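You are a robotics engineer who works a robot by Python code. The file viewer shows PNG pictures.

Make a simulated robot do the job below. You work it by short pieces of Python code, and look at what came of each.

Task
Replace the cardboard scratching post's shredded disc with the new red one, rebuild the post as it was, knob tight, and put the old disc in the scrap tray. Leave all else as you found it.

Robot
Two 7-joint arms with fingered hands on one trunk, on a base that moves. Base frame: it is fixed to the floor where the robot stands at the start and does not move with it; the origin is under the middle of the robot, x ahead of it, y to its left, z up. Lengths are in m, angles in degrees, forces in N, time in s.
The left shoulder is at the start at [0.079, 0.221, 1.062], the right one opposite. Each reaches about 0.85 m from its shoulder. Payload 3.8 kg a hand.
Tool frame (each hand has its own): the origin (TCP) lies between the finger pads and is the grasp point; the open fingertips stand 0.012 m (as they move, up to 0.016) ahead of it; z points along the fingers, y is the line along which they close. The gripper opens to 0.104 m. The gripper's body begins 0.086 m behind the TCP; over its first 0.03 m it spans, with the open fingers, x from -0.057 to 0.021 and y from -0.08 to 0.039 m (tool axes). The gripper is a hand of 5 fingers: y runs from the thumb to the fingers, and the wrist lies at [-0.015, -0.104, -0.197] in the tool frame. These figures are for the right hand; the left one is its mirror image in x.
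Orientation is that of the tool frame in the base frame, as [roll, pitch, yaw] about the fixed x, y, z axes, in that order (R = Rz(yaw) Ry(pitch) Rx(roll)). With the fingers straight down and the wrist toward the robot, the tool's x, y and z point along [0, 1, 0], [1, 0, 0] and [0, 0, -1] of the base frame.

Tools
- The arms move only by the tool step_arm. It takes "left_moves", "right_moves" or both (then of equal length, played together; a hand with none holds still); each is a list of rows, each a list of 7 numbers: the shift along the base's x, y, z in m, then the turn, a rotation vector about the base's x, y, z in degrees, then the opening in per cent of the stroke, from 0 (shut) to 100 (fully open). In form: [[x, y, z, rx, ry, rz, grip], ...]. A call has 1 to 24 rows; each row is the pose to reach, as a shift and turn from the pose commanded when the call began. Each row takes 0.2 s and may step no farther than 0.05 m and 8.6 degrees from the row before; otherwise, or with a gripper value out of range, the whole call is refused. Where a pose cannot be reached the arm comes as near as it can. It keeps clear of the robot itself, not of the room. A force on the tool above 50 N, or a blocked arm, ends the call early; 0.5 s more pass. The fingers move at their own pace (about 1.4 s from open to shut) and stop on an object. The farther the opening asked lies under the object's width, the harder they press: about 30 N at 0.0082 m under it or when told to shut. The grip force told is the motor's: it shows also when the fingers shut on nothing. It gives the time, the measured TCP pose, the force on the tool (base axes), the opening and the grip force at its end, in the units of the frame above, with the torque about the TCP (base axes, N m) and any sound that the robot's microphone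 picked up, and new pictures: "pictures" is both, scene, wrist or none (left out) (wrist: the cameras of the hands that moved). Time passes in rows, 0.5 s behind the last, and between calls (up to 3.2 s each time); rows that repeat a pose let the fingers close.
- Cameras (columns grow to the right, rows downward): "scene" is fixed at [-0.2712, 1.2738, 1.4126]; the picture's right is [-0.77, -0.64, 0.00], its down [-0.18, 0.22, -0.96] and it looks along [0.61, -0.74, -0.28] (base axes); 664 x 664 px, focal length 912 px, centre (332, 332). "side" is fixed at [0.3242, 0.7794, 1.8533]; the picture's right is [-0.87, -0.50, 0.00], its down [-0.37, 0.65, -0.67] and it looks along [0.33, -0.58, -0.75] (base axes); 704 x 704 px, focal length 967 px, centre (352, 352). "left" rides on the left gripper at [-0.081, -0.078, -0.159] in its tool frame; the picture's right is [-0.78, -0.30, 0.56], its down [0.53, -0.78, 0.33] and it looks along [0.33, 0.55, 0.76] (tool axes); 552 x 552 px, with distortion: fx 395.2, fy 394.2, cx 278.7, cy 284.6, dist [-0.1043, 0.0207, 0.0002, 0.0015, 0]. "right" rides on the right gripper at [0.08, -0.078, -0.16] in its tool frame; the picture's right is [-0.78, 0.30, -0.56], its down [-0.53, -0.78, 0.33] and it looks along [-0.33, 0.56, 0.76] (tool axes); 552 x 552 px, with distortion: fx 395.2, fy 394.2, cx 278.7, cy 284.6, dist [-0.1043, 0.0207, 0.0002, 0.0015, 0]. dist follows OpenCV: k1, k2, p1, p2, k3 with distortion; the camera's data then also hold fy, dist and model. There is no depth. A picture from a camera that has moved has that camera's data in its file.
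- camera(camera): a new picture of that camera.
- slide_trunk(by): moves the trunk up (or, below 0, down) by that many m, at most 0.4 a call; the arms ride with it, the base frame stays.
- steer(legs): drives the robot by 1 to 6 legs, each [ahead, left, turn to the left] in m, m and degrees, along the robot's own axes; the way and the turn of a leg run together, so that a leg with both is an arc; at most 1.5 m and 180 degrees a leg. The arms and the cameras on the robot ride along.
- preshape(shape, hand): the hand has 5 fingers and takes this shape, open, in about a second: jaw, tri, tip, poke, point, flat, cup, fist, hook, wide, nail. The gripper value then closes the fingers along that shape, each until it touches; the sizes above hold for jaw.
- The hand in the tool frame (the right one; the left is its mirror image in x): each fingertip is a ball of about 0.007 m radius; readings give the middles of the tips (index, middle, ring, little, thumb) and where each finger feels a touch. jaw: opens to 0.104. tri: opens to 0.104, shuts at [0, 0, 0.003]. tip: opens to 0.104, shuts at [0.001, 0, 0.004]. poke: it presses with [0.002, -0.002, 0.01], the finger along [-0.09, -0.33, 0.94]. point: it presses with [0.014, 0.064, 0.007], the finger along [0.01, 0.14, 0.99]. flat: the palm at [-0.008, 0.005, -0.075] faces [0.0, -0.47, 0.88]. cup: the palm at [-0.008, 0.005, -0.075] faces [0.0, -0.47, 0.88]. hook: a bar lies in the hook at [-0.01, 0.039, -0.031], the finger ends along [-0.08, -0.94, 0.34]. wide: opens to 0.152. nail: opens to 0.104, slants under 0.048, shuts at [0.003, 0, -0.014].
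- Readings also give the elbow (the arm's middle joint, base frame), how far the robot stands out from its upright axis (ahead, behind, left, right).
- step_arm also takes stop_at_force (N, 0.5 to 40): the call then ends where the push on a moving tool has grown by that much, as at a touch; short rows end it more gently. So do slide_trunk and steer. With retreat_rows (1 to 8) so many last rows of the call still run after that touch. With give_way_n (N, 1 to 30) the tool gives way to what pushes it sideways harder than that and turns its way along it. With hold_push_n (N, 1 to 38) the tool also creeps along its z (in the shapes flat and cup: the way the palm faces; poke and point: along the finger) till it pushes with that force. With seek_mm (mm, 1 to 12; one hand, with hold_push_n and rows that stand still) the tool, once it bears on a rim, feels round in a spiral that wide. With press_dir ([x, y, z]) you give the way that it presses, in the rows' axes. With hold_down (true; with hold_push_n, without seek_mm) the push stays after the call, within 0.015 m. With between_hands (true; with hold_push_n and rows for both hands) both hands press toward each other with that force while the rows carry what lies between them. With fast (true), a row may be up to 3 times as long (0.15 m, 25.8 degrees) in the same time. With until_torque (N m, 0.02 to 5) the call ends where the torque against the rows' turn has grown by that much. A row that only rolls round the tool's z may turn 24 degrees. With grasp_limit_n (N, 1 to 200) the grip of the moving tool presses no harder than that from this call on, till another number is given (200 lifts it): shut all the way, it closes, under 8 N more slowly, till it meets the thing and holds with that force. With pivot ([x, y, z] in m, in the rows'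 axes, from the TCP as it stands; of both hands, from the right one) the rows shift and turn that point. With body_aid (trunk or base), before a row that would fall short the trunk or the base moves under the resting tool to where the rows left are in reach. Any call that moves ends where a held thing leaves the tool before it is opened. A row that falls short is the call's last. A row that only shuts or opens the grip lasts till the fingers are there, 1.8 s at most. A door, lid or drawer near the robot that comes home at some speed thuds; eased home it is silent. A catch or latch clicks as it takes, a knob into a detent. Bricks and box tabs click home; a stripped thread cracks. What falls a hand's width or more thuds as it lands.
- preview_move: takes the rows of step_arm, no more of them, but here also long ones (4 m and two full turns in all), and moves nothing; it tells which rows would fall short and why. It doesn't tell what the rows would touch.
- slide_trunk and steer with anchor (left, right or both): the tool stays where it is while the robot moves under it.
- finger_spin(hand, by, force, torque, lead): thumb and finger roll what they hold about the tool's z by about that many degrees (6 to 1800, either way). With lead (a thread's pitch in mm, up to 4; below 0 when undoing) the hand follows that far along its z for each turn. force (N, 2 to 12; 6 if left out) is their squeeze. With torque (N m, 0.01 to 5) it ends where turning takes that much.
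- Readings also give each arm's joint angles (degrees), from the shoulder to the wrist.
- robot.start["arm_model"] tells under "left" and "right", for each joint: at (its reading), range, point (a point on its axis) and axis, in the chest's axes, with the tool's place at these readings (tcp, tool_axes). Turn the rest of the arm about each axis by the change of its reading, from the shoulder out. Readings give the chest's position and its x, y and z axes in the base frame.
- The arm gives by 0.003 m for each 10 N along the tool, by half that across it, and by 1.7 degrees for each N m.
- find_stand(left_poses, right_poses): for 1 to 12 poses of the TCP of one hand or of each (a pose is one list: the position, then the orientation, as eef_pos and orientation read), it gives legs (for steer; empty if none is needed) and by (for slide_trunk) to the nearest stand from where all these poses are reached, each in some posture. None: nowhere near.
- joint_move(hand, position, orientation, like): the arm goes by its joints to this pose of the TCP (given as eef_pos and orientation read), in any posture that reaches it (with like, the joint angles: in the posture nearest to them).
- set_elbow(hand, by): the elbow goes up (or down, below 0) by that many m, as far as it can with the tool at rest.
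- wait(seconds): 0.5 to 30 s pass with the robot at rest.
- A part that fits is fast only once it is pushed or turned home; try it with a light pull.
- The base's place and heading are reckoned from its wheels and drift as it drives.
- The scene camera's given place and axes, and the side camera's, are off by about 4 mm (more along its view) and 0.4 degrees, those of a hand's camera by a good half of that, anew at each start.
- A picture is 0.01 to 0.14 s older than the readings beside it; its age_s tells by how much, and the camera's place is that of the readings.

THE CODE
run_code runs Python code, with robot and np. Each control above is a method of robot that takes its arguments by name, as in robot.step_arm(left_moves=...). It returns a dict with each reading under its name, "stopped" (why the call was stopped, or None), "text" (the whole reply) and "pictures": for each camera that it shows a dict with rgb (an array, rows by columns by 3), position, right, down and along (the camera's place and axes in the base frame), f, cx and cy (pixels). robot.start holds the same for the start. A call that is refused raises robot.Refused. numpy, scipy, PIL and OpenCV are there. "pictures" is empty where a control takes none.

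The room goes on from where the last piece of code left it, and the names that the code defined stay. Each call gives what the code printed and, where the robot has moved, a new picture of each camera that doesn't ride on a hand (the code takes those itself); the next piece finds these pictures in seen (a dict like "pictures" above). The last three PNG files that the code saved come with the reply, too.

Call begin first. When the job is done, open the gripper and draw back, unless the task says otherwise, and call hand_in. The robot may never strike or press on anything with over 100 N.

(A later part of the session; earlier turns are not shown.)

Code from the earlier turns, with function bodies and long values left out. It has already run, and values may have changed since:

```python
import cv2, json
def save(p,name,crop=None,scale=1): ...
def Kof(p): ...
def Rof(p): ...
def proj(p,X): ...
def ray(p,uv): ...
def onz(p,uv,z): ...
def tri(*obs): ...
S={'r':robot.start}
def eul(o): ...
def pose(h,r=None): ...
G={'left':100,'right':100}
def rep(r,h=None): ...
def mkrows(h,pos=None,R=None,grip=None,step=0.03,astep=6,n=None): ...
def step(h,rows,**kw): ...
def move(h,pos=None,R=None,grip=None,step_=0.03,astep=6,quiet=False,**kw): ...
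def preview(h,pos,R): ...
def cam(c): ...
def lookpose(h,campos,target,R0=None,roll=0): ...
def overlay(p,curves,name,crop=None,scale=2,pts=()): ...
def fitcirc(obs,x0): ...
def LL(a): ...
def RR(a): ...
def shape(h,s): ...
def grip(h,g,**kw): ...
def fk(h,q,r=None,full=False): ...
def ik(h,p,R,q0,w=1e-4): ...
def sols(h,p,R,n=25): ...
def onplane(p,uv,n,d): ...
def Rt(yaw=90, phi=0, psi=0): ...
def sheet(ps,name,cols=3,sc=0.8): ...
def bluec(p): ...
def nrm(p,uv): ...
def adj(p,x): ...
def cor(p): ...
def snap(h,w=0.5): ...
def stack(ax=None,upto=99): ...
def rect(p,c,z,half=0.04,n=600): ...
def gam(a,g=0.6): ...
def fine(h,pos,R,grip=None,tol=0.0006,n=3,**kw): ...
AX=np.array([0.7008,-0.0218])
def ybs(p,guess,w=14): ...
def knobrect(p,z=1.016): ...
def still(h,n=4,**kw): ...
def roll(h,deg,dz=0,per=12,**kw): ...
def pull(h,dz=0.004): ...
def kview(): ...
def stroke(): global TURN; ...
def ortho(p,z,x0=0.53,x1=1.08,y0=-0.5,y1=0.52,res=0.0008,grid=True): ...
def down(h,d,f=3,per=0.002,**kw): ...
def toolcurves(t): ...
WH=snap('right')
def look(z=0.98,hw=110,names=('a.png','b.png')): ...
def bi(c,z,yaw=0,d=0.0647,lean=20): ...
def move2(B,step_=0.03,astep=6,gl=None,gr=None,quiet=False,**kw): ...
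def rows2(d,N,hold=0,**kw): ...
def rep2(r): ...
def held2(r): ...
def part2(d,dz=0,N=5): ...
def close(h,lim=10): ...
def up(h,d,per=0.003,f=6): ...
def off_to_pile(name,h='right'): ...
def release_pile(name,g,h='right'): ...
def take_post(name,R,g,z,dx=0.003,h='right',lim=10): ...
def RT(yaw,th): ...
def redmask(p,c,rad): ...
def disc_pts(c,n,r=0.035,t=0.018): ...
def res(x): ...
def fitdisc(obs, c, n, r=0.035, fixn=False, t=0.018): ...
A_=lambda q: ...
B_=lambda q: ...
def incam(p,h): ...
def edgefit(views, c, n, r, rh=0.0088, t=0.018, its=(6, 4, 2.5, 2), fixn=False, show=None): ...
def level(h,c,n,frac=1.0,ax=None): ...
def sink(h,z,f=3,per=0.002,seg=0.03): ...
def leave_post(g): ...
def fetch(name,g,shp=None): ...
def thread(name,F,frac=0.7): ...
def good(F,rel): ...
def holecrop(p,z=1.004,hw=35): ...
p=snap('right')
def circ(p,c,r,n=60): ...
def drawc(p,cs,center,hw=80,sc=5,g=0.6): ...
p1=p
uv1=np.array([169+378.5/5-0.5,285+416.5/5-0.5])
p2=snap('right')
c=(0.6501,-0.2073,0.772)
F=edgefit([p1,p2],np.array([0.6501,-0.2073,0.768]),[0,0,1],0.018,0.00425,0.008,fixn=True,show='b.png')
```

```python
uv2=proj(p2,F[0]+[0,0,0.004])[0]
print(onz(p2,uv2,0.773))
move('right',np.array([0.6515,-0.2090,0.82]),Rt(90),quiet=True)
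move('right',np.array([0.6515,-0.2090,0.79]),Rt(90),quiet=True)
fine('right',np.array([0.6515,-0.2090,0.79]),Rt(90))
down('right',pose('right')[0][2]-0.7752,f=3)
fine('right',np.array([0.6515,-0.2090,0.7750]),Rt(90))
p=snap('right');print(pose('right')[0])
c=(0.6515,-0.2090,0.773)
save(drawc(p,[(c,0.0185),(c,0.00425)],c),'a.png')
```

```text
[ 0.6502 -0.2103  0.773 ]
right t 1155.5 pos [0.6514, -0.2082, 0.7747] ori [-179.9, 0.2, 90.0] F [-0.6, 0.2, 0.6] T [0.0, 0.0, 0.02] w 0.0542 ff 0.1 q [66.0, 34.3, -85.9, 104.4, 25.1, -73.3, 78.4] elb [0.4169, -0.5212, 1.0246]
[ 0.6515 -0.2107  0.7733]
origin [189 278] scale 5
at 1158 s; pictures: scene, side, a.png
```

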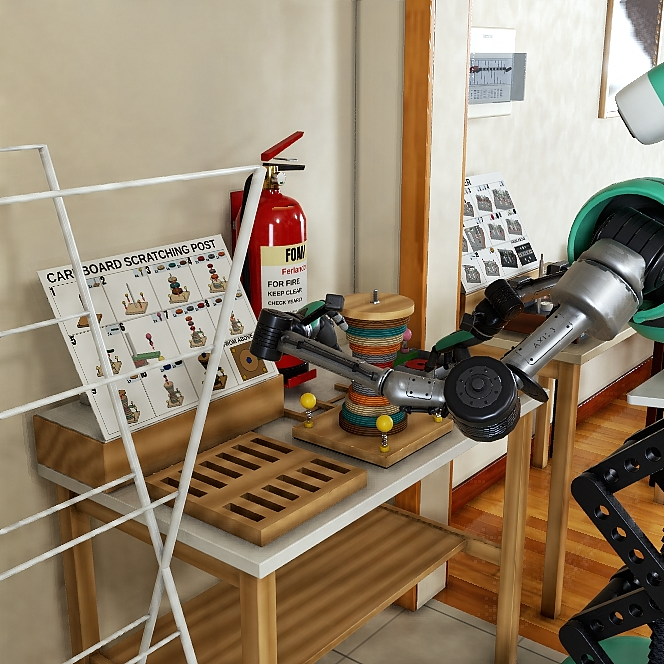

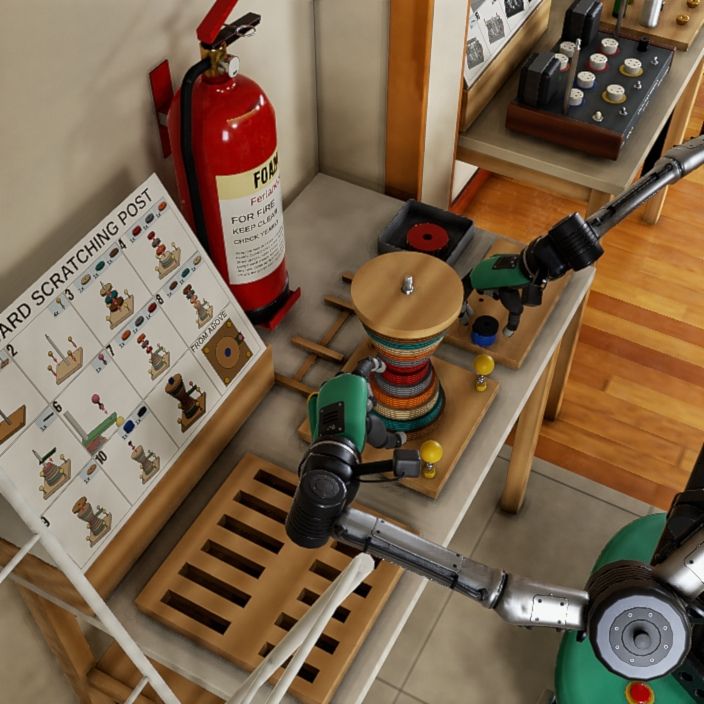

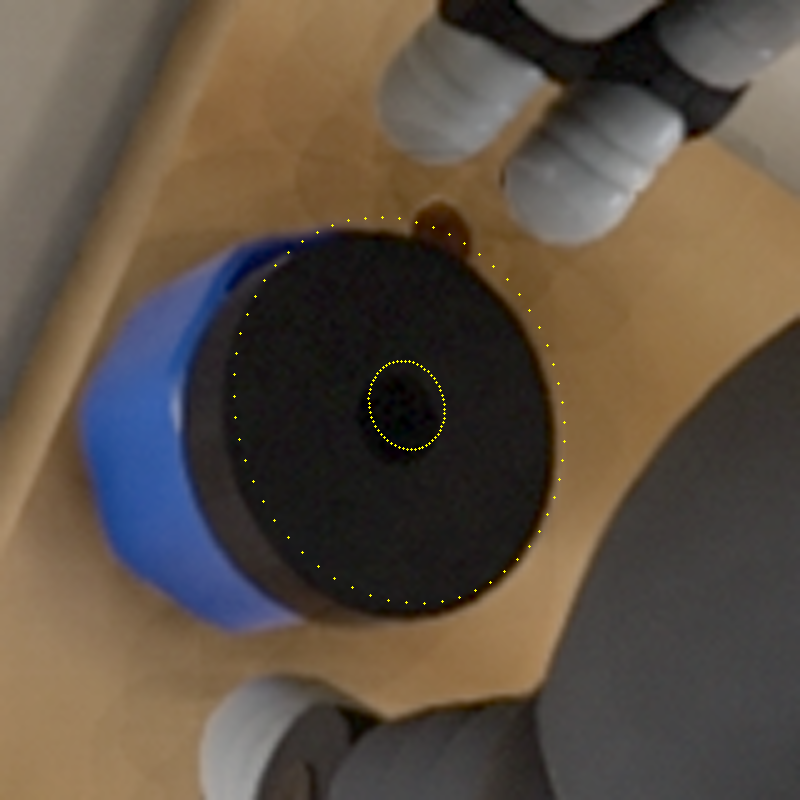

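```python
step('right',[[-0.0005,0.0012,0.0008,0,0,0,G['right']]]*3);print(pose('right')[0])
close('right',8)
up('right',0.012,0.002,6)
p=snap('right');print(pose('right')[0])
c=pose('right')[0]+[0,0,-0.001]
save(drawc(p,[(c,0.0185),(c,0.00425)],c),'a.png')
```

```text
[ 0.6521 -0.2075  0.7745]
closed [0.652, -0.2075, 0.7745] 0.0305 8.0 [-0.11, -0.11, 0.35] [[0.0063, 0.0172, 0.0038], [-0.0068, 0.0163, 0.0043], None, None, [-0.0001, -0.0191, 0.0036]] None
up [0.6512, -0.2093, 0.7866] [0.2, -0.5, -0.5] 0.0305 7.9 [[0.0063, 0.0164, 0.0042], [-0.0067, 0.017, 0.0035], None, None, [0.0, -0.0183, 0.0027]] None
[ 0.6515 -0.2092  0.787 ]
origin [191 280] scale 5
at 1164 s; pictures: scene, side, a.png
```

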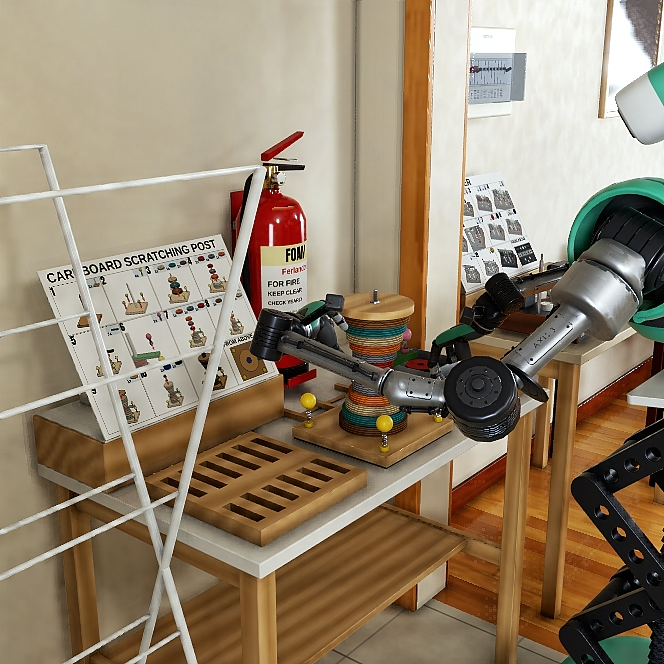

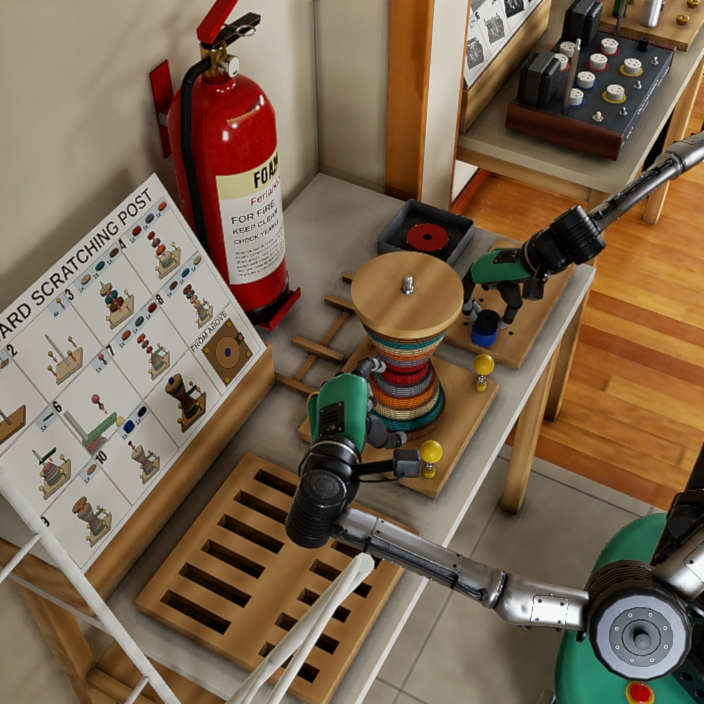

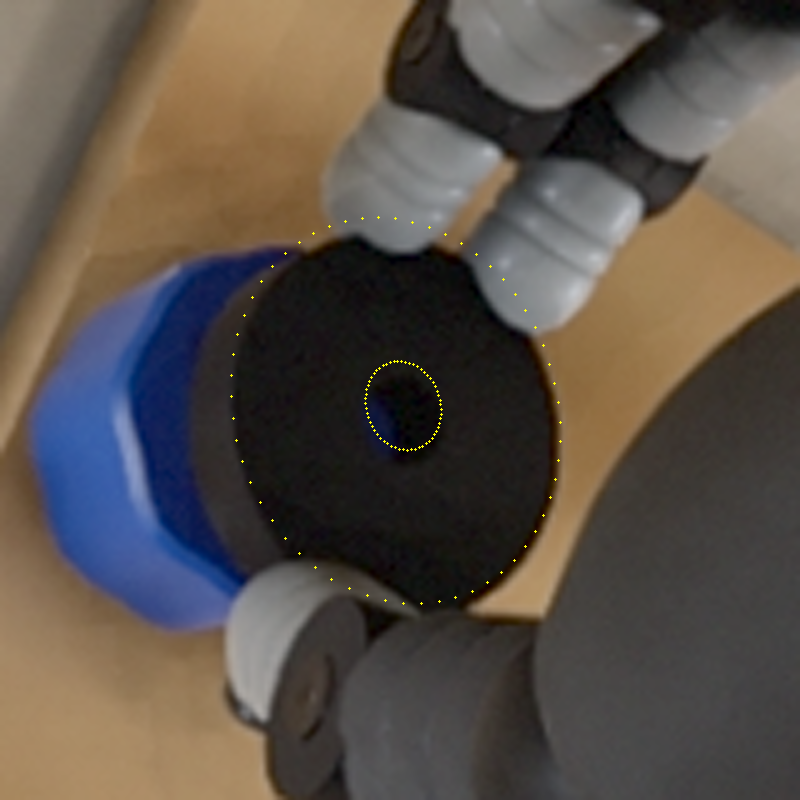

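```python
move('right',np.array([0.652,-0.225,0.83]),Rt(90),quiet=True)
print(preview('right',np.array([0.66,-0.225,1.05]),Rt(90))['text'][:200])
move('right',np.array([0.66,-0.225,1.05]),Rt(90),step_=0.025)
print(preview('right',np.array([*AX,1.05]),Rt(100))['text'][:300])
```

```text
every row is in reach
right fingertips at the last pose, as now bent (base frame): [[0.681, -0.216, 1.044], [0.682, -0.234, 1.044], [0.655, -0.25, 1.113], [0.654, -0.262, 1.118], [0.635, -0.225, 1.045]]
every row is in reach
right fingertips at the last pose, as now bent (base frame): [[0.681, -0.216, 1.044], [0.682, -0.234, 1.044], [0.655, -0.25, 1.113], [0.654, -0.262, 1.118], [0.635, -0.225, 1.045
right t 1167.0 pos [0.6617, -0.2259, 1.0494] ori [-179.8, 0.1, 90.0] F [0.6, 0.8, 0.5] T [-0.01, -0.03, -0.03] w 0.0305 ff 8.0 q [89.4, 35.7, -66.5, 111.4, 55.1, -97.1, 65.8] elb [0.4459, -0.5276, 1.1336]
every row is in reach
right fingertips at the last pose, as now bent (base frame): [[0.718, -0.009, 1.045], [0.722, -0.026, 1.045], [0.698, -0.047, 1.114], [0.699, -0.059, 1.119], [0.675, -0.026, 1.046]]
every row is in reach
right fingertips at the last pose, as now bent (base frame): [[0.718, -0.009, 1.045], [0.722, -0.026, 1.045], [0.698, -0.047, 1.114], [0.699, -0.059, 1.119], [0.675, -0.026, 1.046]]
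at 1167 s; pictures: scene, side
```

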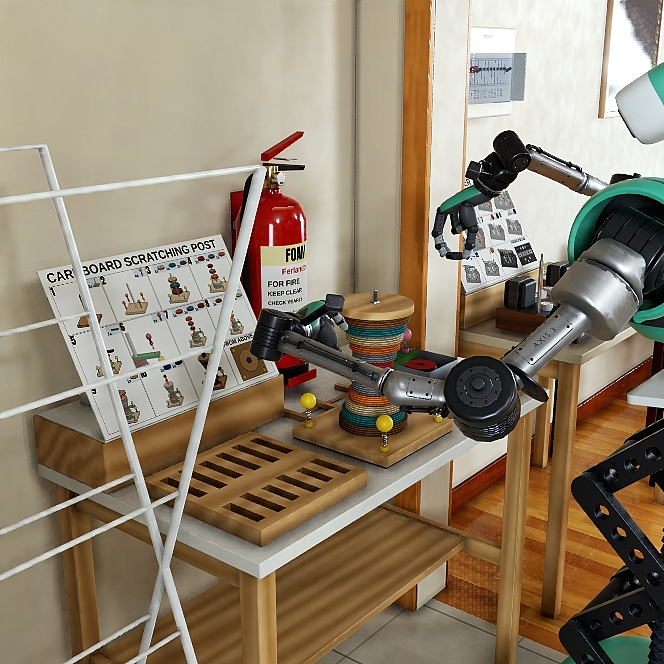

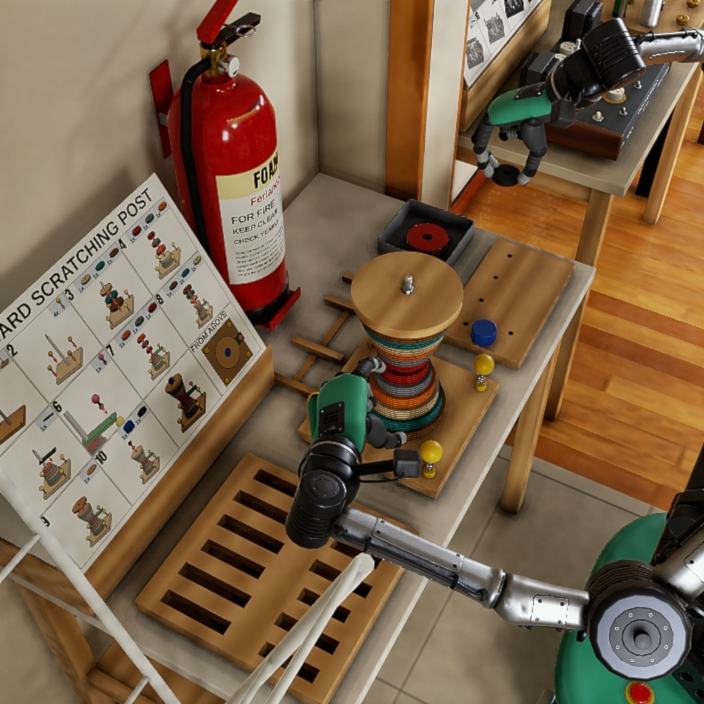

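```python
move('right',np.array([*AX,1.05]),Rt(100),step_=0.025)
pa=snap('right')
move('right',np.array([*AX,1.028]),Rt(100),step_=0.01)
fine('right',np.array([*AX,1.028]),Rt(100))
a,b=look(1.01,80)
c=pose('right')[0]+[0,0,-0.001];print(c)
save(drawc(b,[(c,0.0185),(c,0.00425),((*AX,1.0058),0.004)],c),'b.png')
save(drawc(pa,[((*AX,1.0058),0.004),((*AX,0.986),0.0075)],(*AX,1.0),hw=50,sc=8),'c.png')
```

```text
right t 1169.3 pos [0.7014, -0.0205, 1.049] ori [179.5, 0.0, 99.9] F [-0.5, 0.0, 0.3] T [-0.01, -0.04, -0.05] w 0.0305 ff 7.8 q [95.6, -0.3, -72.7, 75.5, 50.3, -88.3, 60.2] elb [0.4861, -0.3505, 1.1583]
right t 1170.8 pos [0.7007, -0.0222, 1.0288] ori [179.8, 0.1, 100.0] F [0.4, 0.1, 0.6] T [-0.03, 0.02, 0.0] w 0.0306 ff 8.1 q [93.6, 0.4, -73.9, 76.8, 49.1, -87.5, 61.2] elb [0.4838, -0.3568, 1.1446]
[ 0.701  -0.0221  1.0271]
origin [192 280] scale 5
origin [176 326] scale 8
at 1173 s; pictures: scene, side, a.png, b.png, c.png
```

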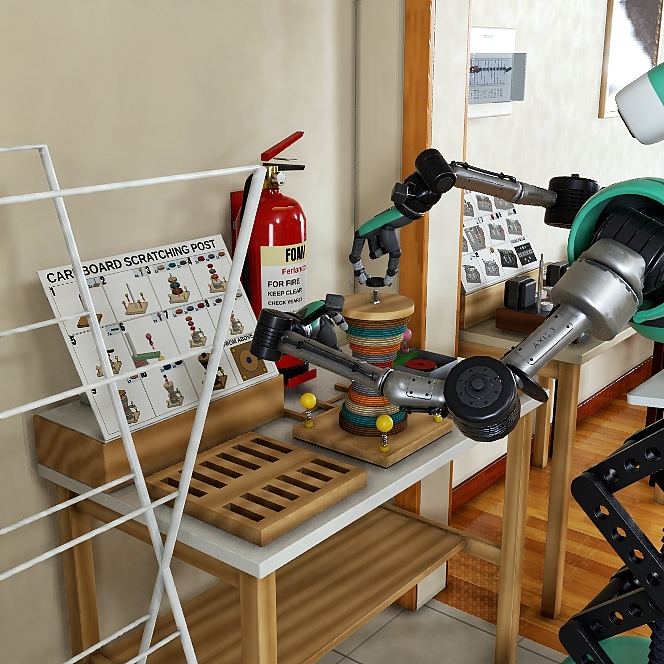

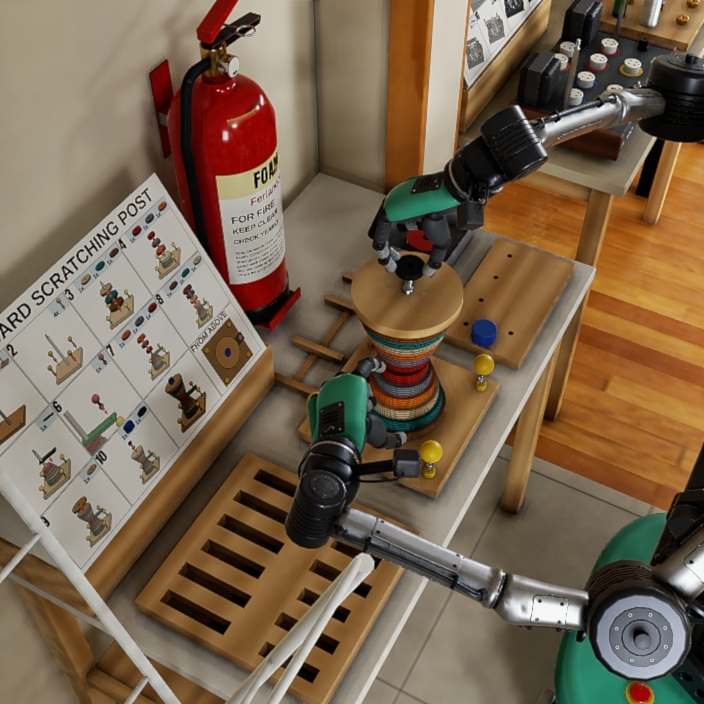

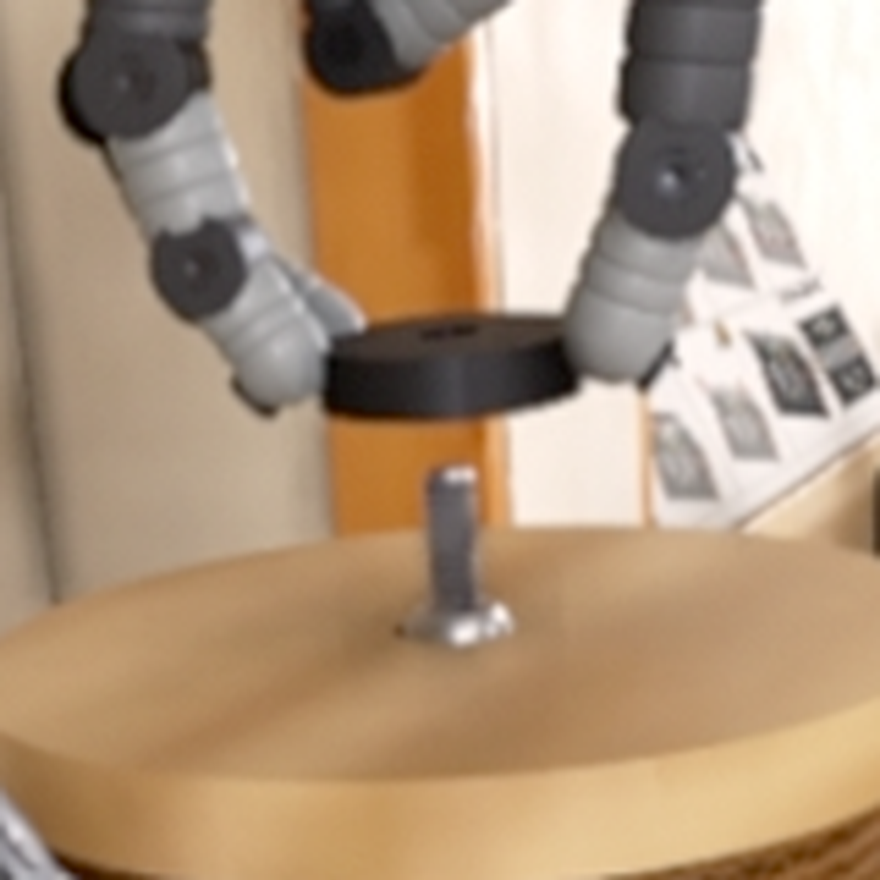

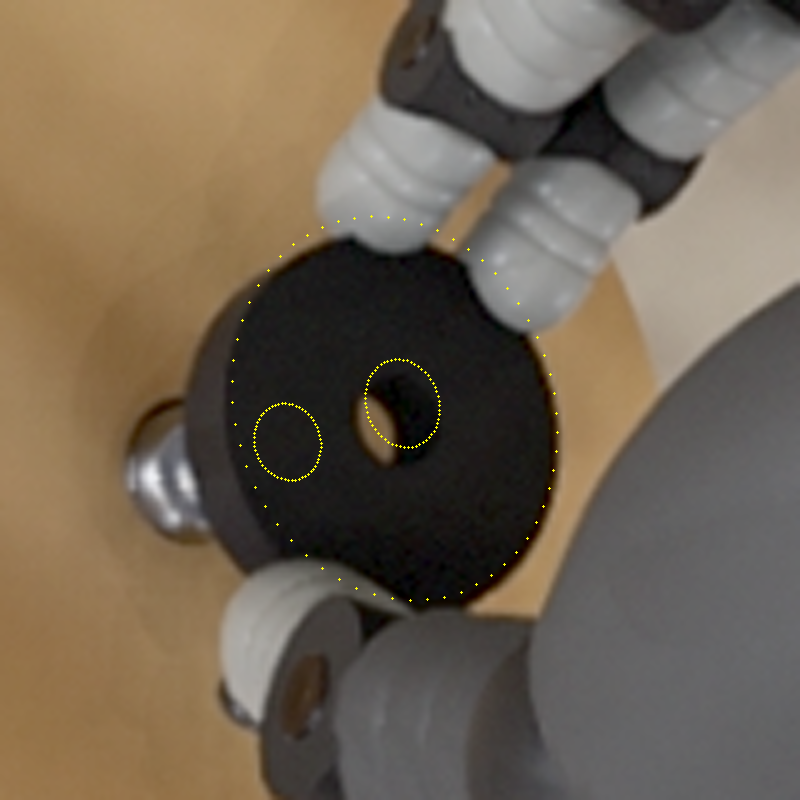

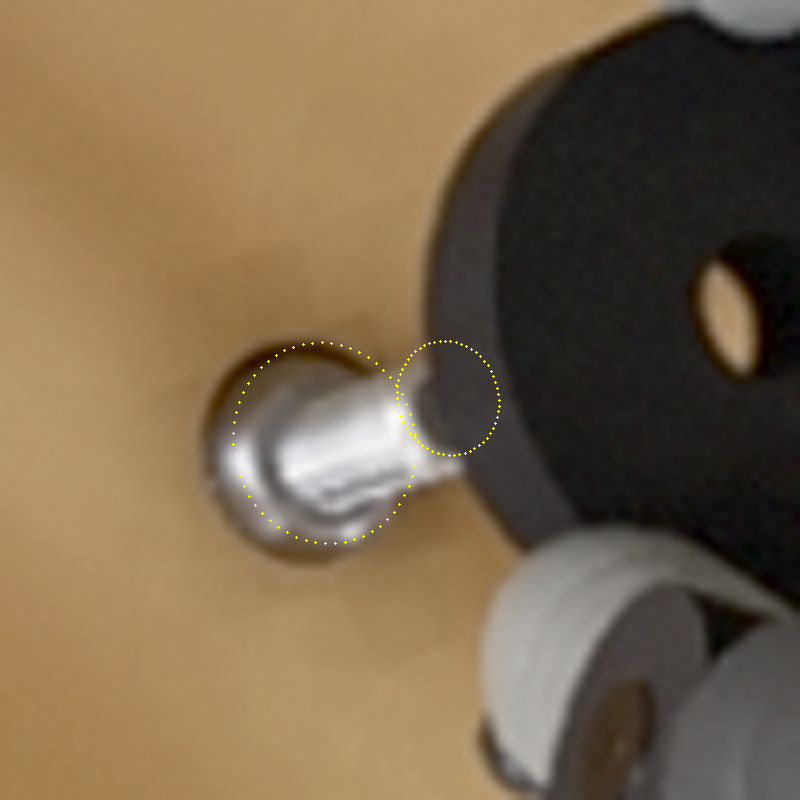

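```python
r=down('right',0.018,f=2.5,per=0.001)
r=still('right',4);print(r['right_eef_pos'],r['right_mean force'])
a,b=look(1.0,80)
c=pose('right')[0]+[0,0,-0.001];print(c)
save(drawc(b,[],c,hw=50,sc=8),'b.png')
```

```text
right t 1177.0 pos [0.6998, -0.0219, 1.0097] ori [180.0, 0.1, 100.1] F [1.4, 2.3, -0.7] T [0.07, -0.02, -0.01] w 0.0318 ff 8.0 q [93.1, 0.9, -75.8, 77.4, 49.1, -85.9, 62.5] elb [0.4844, -0.3548, 1.1398]
STOPPED: stopped in row 18 (right hand): the force on the tool changed by as much as was asked; the commanded pose now lies on the row's line, as far along as the tool got
[0.7, -0.0223, 1.01] [1.17, 1.98, -0.74]
[ 0.7001 -0.0223  1.009 ]
origin [222 309] scale 8
at 1178 s; pictures: scene, side, a.png, b.png
```

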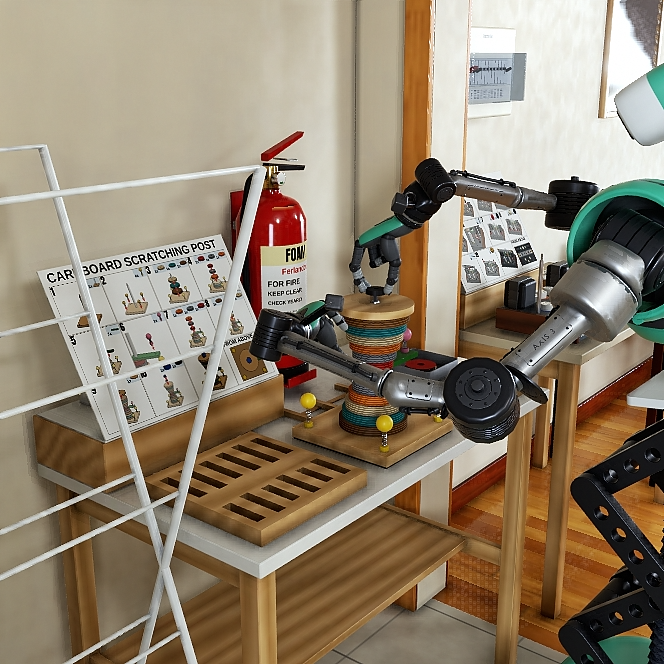

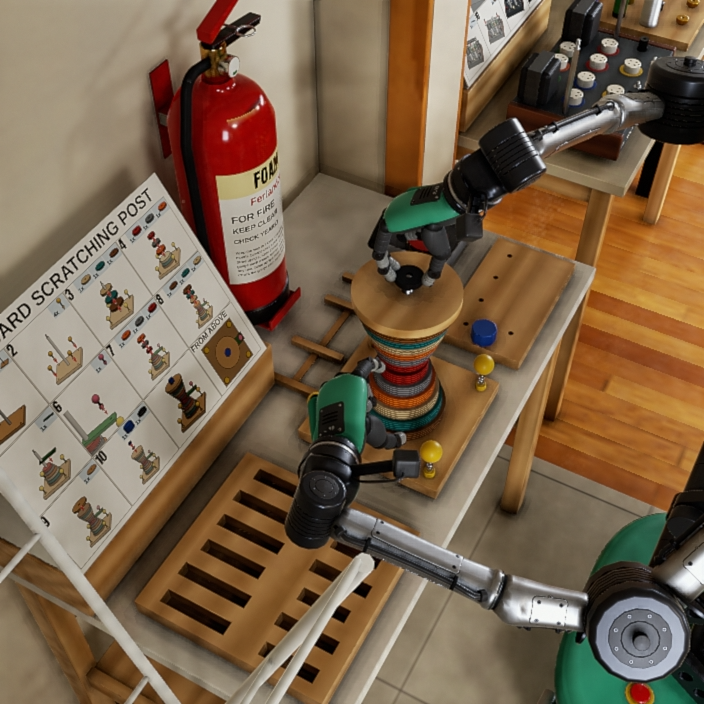

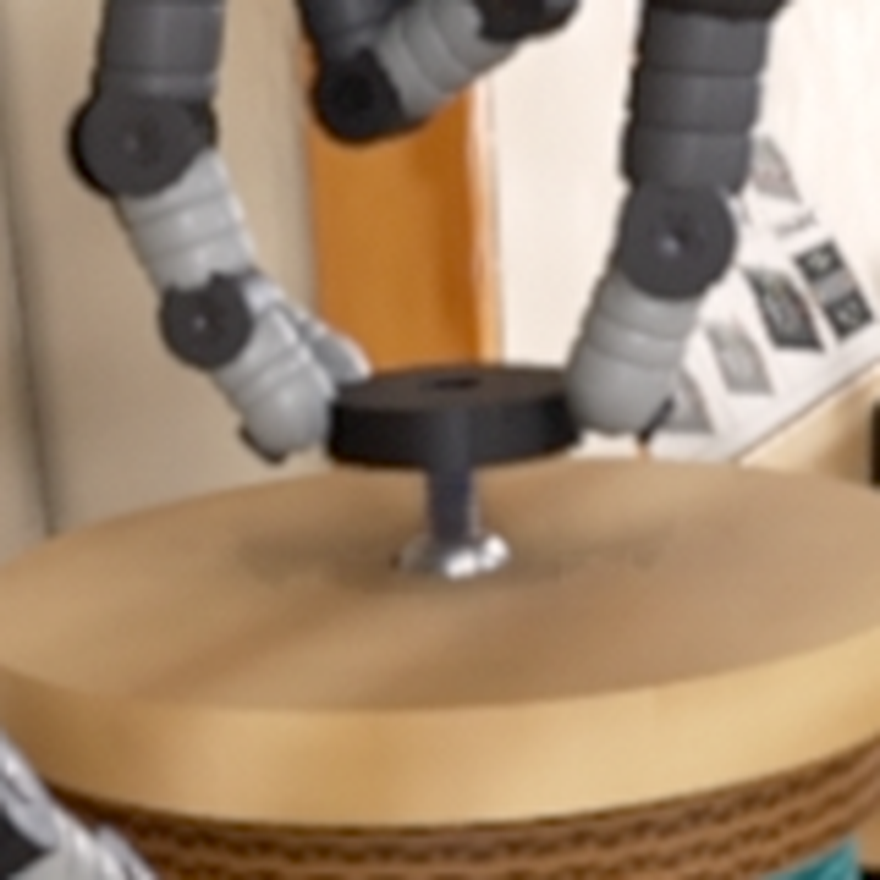

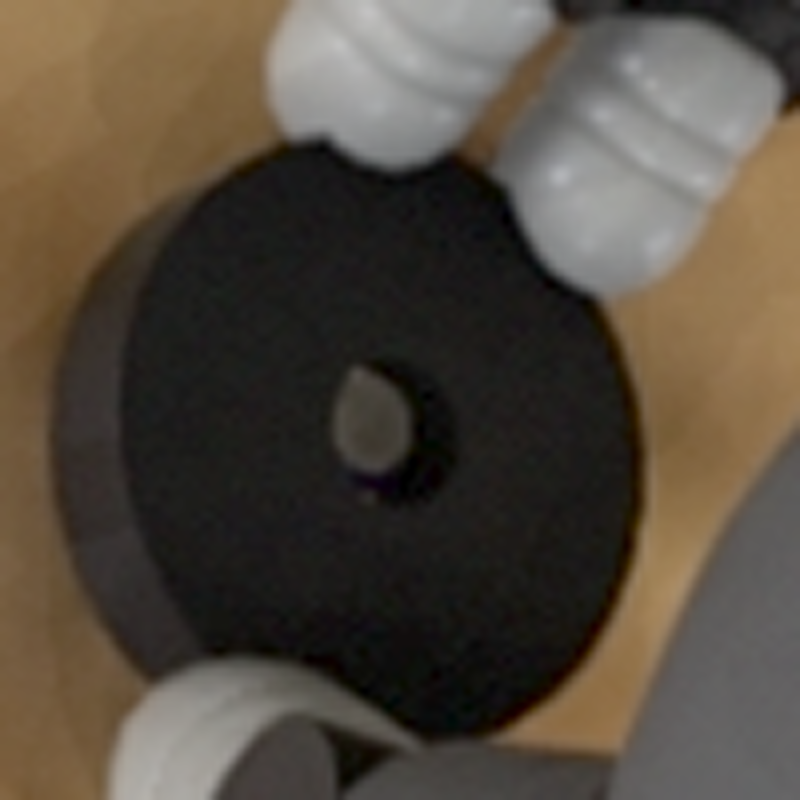

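```python
step('right',[[0.0006,0.0009,0,0,0,0,G['right']]]*2)
r=still('right',4);print(r['right_eef_pos'],r['right_mean force'])
r=sink('right',0.9950,f=3,per=0.001,seg=0.005)
r=still('right',4);print(r['right_eef_pos'],r['right_mean force'],r['right_touch'])
a,b=look(0.995,80)
c=pose('right')[0]+[0,0,-0.001];print(c)
save(drawc(b,[],c,hw=50,sc=8),'b.png')
```

```text
[0.7009, -0.0209, 1.0119] [-0.13, 0.1, 0.18]
 z [0.7015, -0.0206, 1.0062] [ 0.01 -0.1   0.08] [0.03, 0.0, 0.01] 
 z [0.7011, -0.0216, 1.0008] [ 0.27  0.14 -0.04] [0.01, -0.03, -0.01] 
 z [0.7003, -0.0191, 0.9977] [0.5  0.41 2.15] [-0.01, 0.02, 0.0] 
 z [0.6999, -0.0192, 0.9979] [-0.04 -0.05  5.84] [-0.02, -0.01, 0.02] STOP
[0.7, -0.0192, 0.9978] [0.28, -0.3, 2.81] [[0.0062, 0.0155, 0.0038], [-0.0069, 0.0165, 0.0044], None, None, [0.0004, -0.02, 0.0028]]
[ 0.7    -0.0192  0.9968]
origin [220 309] scale 8
at 1188 s; pictures: scene, side, a.png, b.png
```

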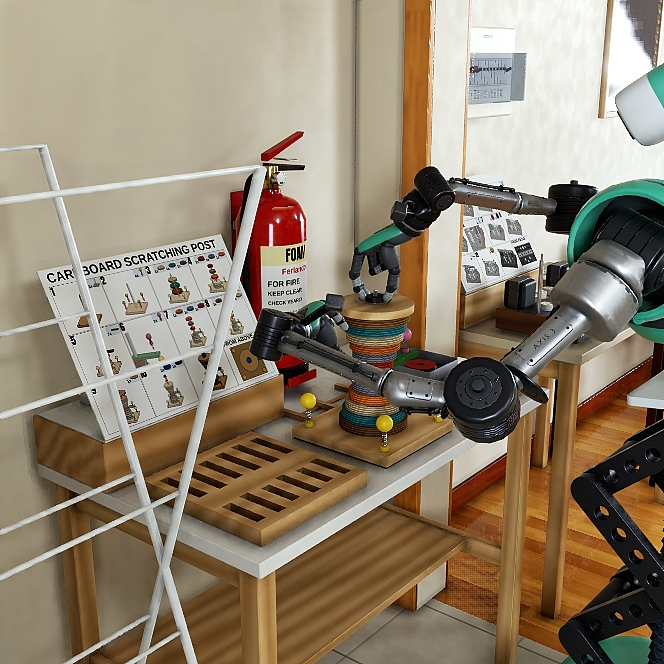

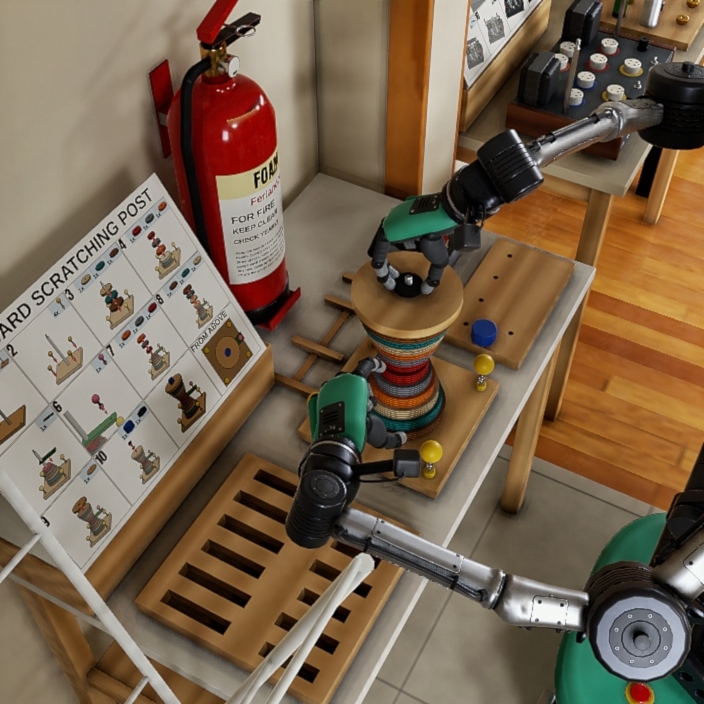

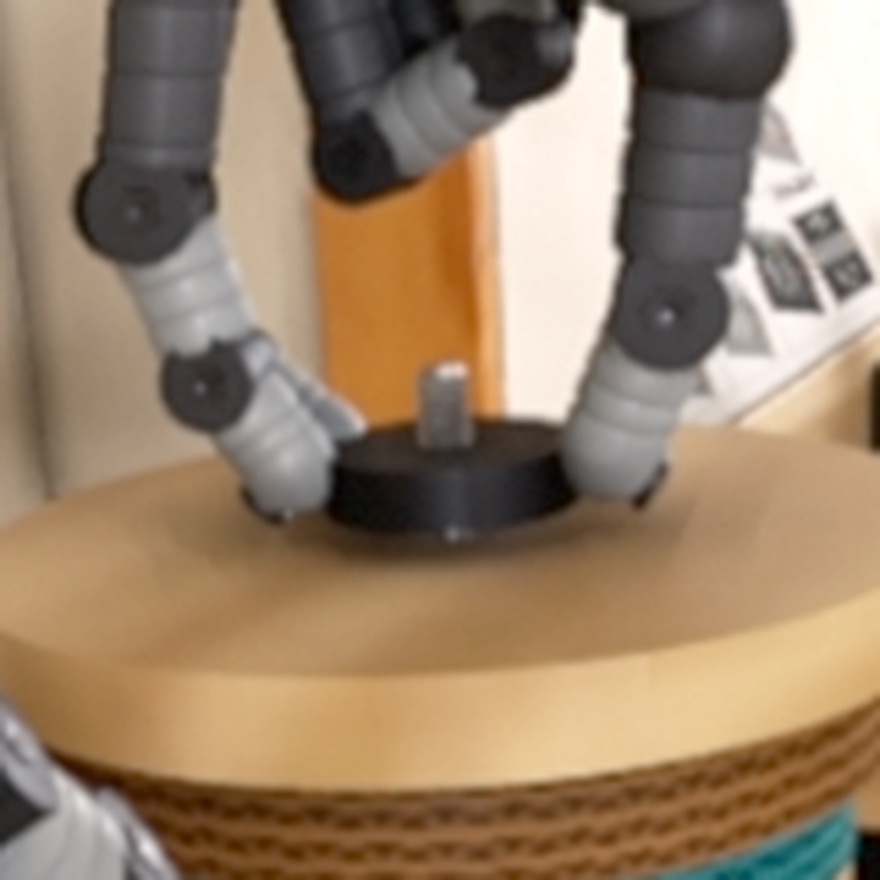

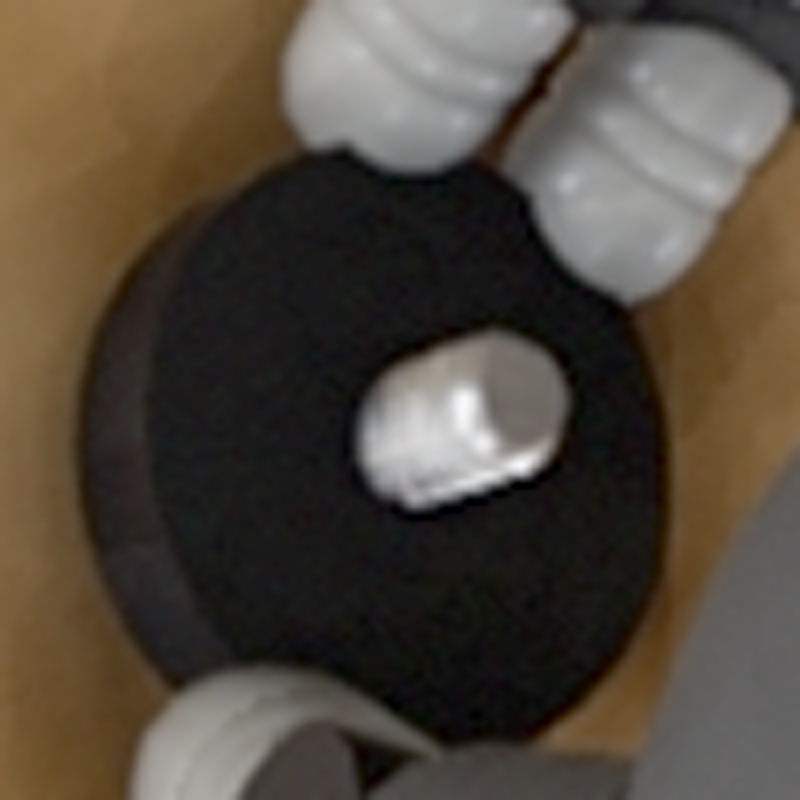

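```python
bW=b
step('right',[[0,0,0.0005,0,0,0,40],[0,0,0.0005,0,0,0,52]])
up('right',0.035,0.005,6)
a,b=look(0.995,80)
c0=WH['tcp'][0]+[0,0,-0.001];print(WH['tcp'][0])
save(np.hstack([drawc(WH,[],c0,hw=50,sc=6),drawc(bW,[],bW['tcp'][0]+[0,0,-0.001],hw=50,sc=6)]),'c.png')
save(drawc(b,[],(*AX,0.995),hw=50,sc=8),'b.png')
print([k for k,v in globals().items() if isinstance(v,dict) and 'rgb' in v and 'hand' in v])
```

```text
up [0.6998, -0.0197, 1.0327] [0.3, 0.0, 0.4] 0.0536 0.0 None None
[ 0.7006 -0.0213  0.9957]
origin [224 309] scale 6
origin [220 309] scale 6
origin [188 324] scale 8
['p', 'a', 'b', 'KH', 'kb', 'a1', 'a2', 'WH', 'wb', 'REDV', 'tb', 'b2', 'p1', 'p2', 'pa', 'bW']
at 1193 s; pictures: scene, side, a.png, c.png, b.png
```

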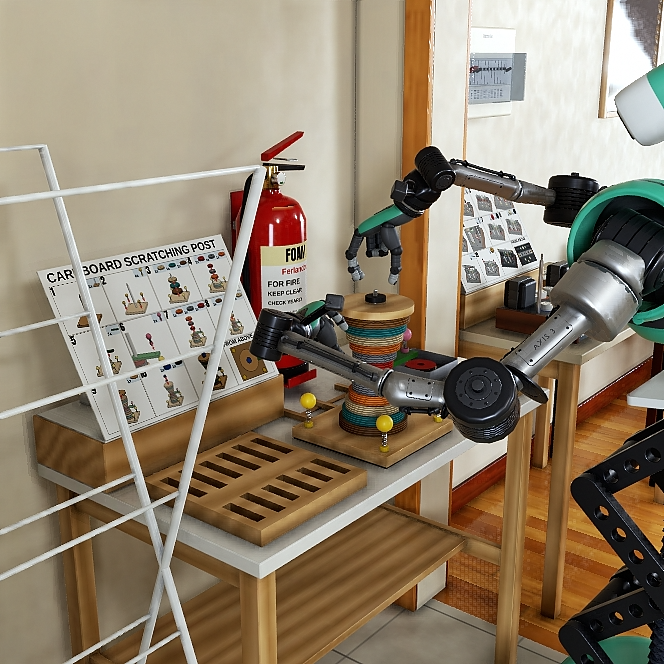

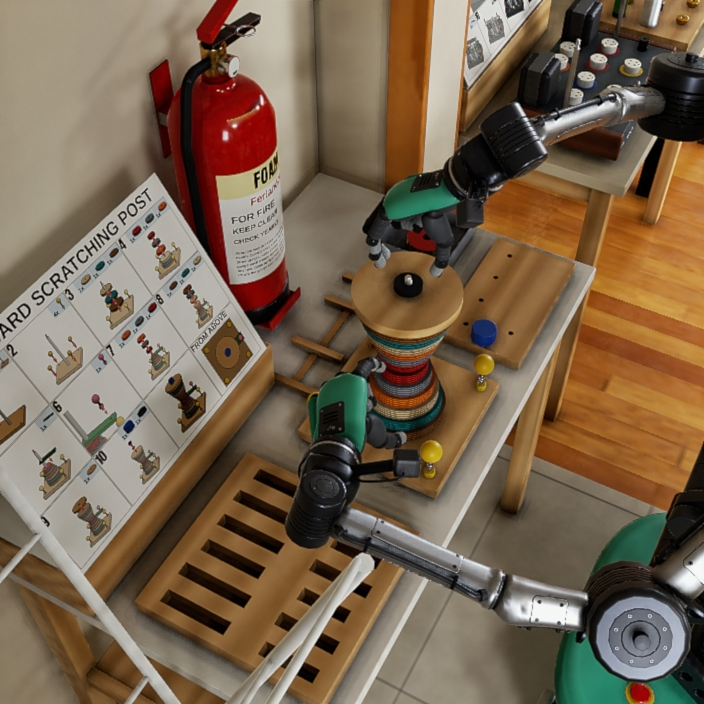

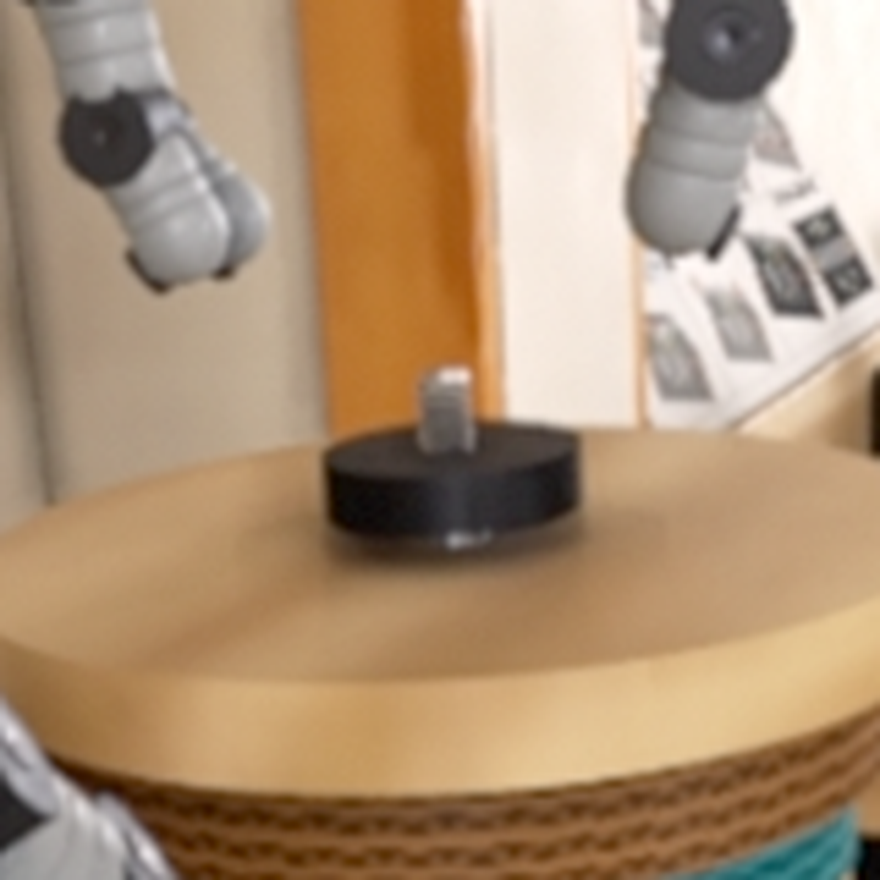

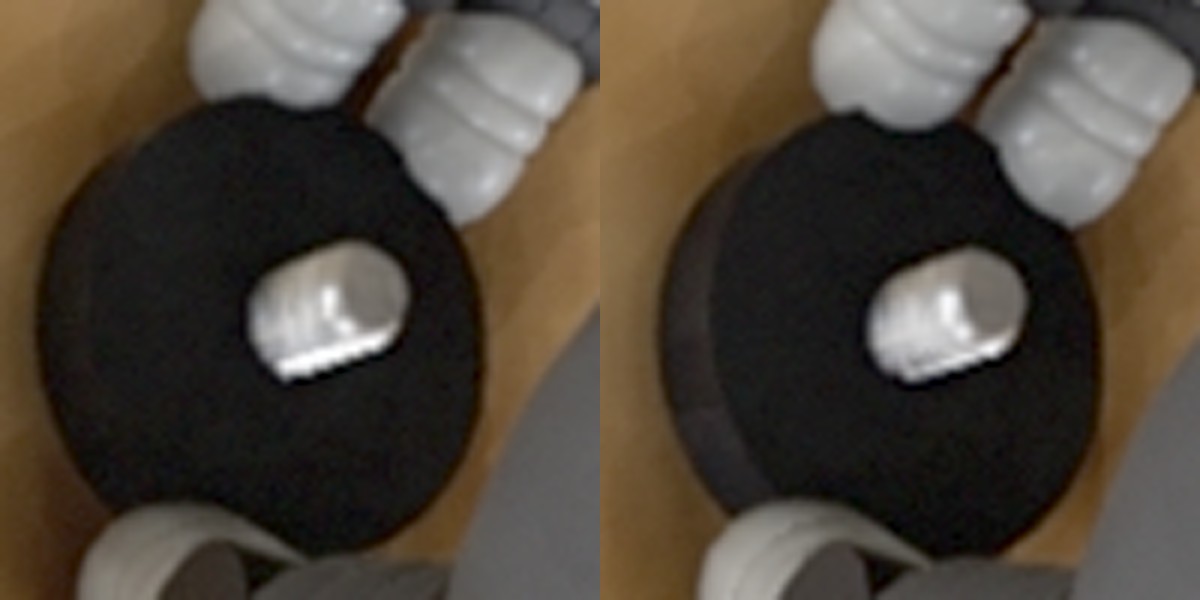

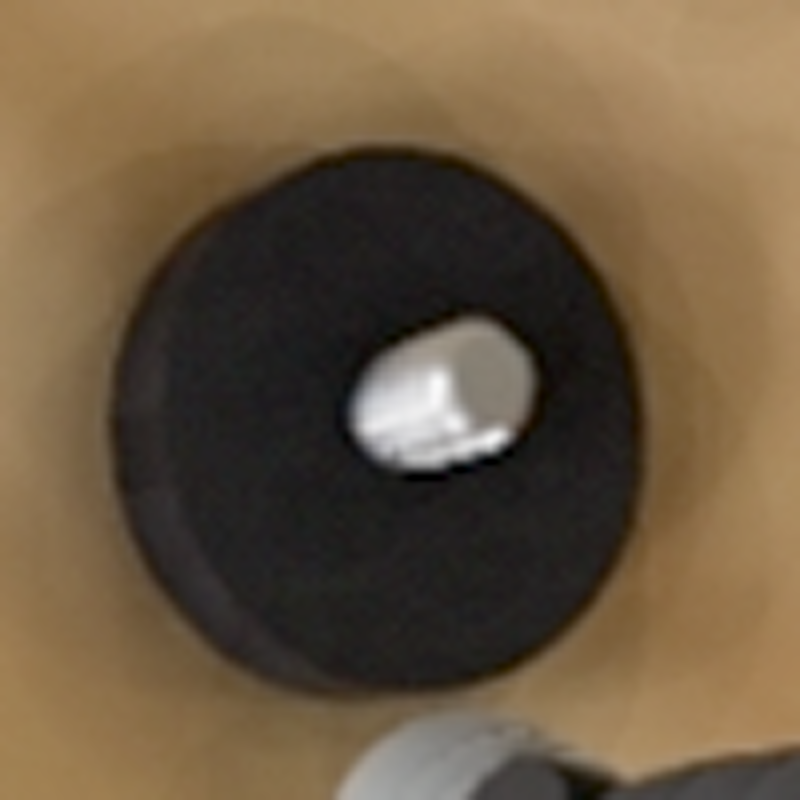

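```python
STUDV=b
print(onz(b,np.array([188+490/8-0.5,324+382/8-0.5]),1.0058))
move('right',np.array([0.70,-0.02,1.05]),Rt(100),quiet=True)
move('right',np.array([0.66,-0.235,1.05]),Rt(90),quiet=True)
move('right',np.array([0.675,-0.27,0.83]),Rt(100))
k1=snap('right')
move('right',np.array([0.653,-0.2093,0.82]),Rt(90),quiet=True)
move('right',np.array([0.653,-0.2093,0.79]),Rt(90),grip=58)
k2=snap('right')
KC=np.array([0.6528,-0.2093])
def rk(p,c,z,half=0.03,n=500):
    im=gam(rect(p,c,z,half,n),0.7).copy()
    s=n/(2*half)
    pts=np.array([[n/2+0.02*s*np.cos(np.radians(22.5+45*i)),n/2+0.02*s*np.sin(np.radians(22.5+45*i))] for i in range(8)]).astype(np.int32)
    cv2.polylines(im,[pts],True,(255,255,0),1);cv2.circle(im,(n//2,n//2),2,(255,255,0),-1)
    return im
save(np.hstack([rk(k1,KC,0.765),rk(k2,KC,0.765)]),'a.png')
```

```text
[ 0.7008 -0.022   1.0058]
right t 1197.7 pos [0.6746, -0.2707, 0.8295] ori [-179.5, 0.2, 99.6] F [0.5, 0.1, -0.3] T [-0.03, 0.03, -0.02] w 0.0534 ff 0.1 q [68.1, 46.7, -77.5, 108.9, 37.7, -65.8, 58.1] elb [0.3899, -0.5729, 1.0535]
right t 1200.1 pos [0.6542, -0.2094, 0.791] ori [-179.8, 0.2, 90.2] F [0.6, 0.6, -0.6] T [-0.03, 0.01, 0.02] w 0.0587 ff 0.0 q [65.4, 34.8, -82.2, 105.9, 26.1, -75.5, 75.6] elb [0.412, -0.5255, 1.0233]
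at 1201 s; pictures: scene, side, a.png
```

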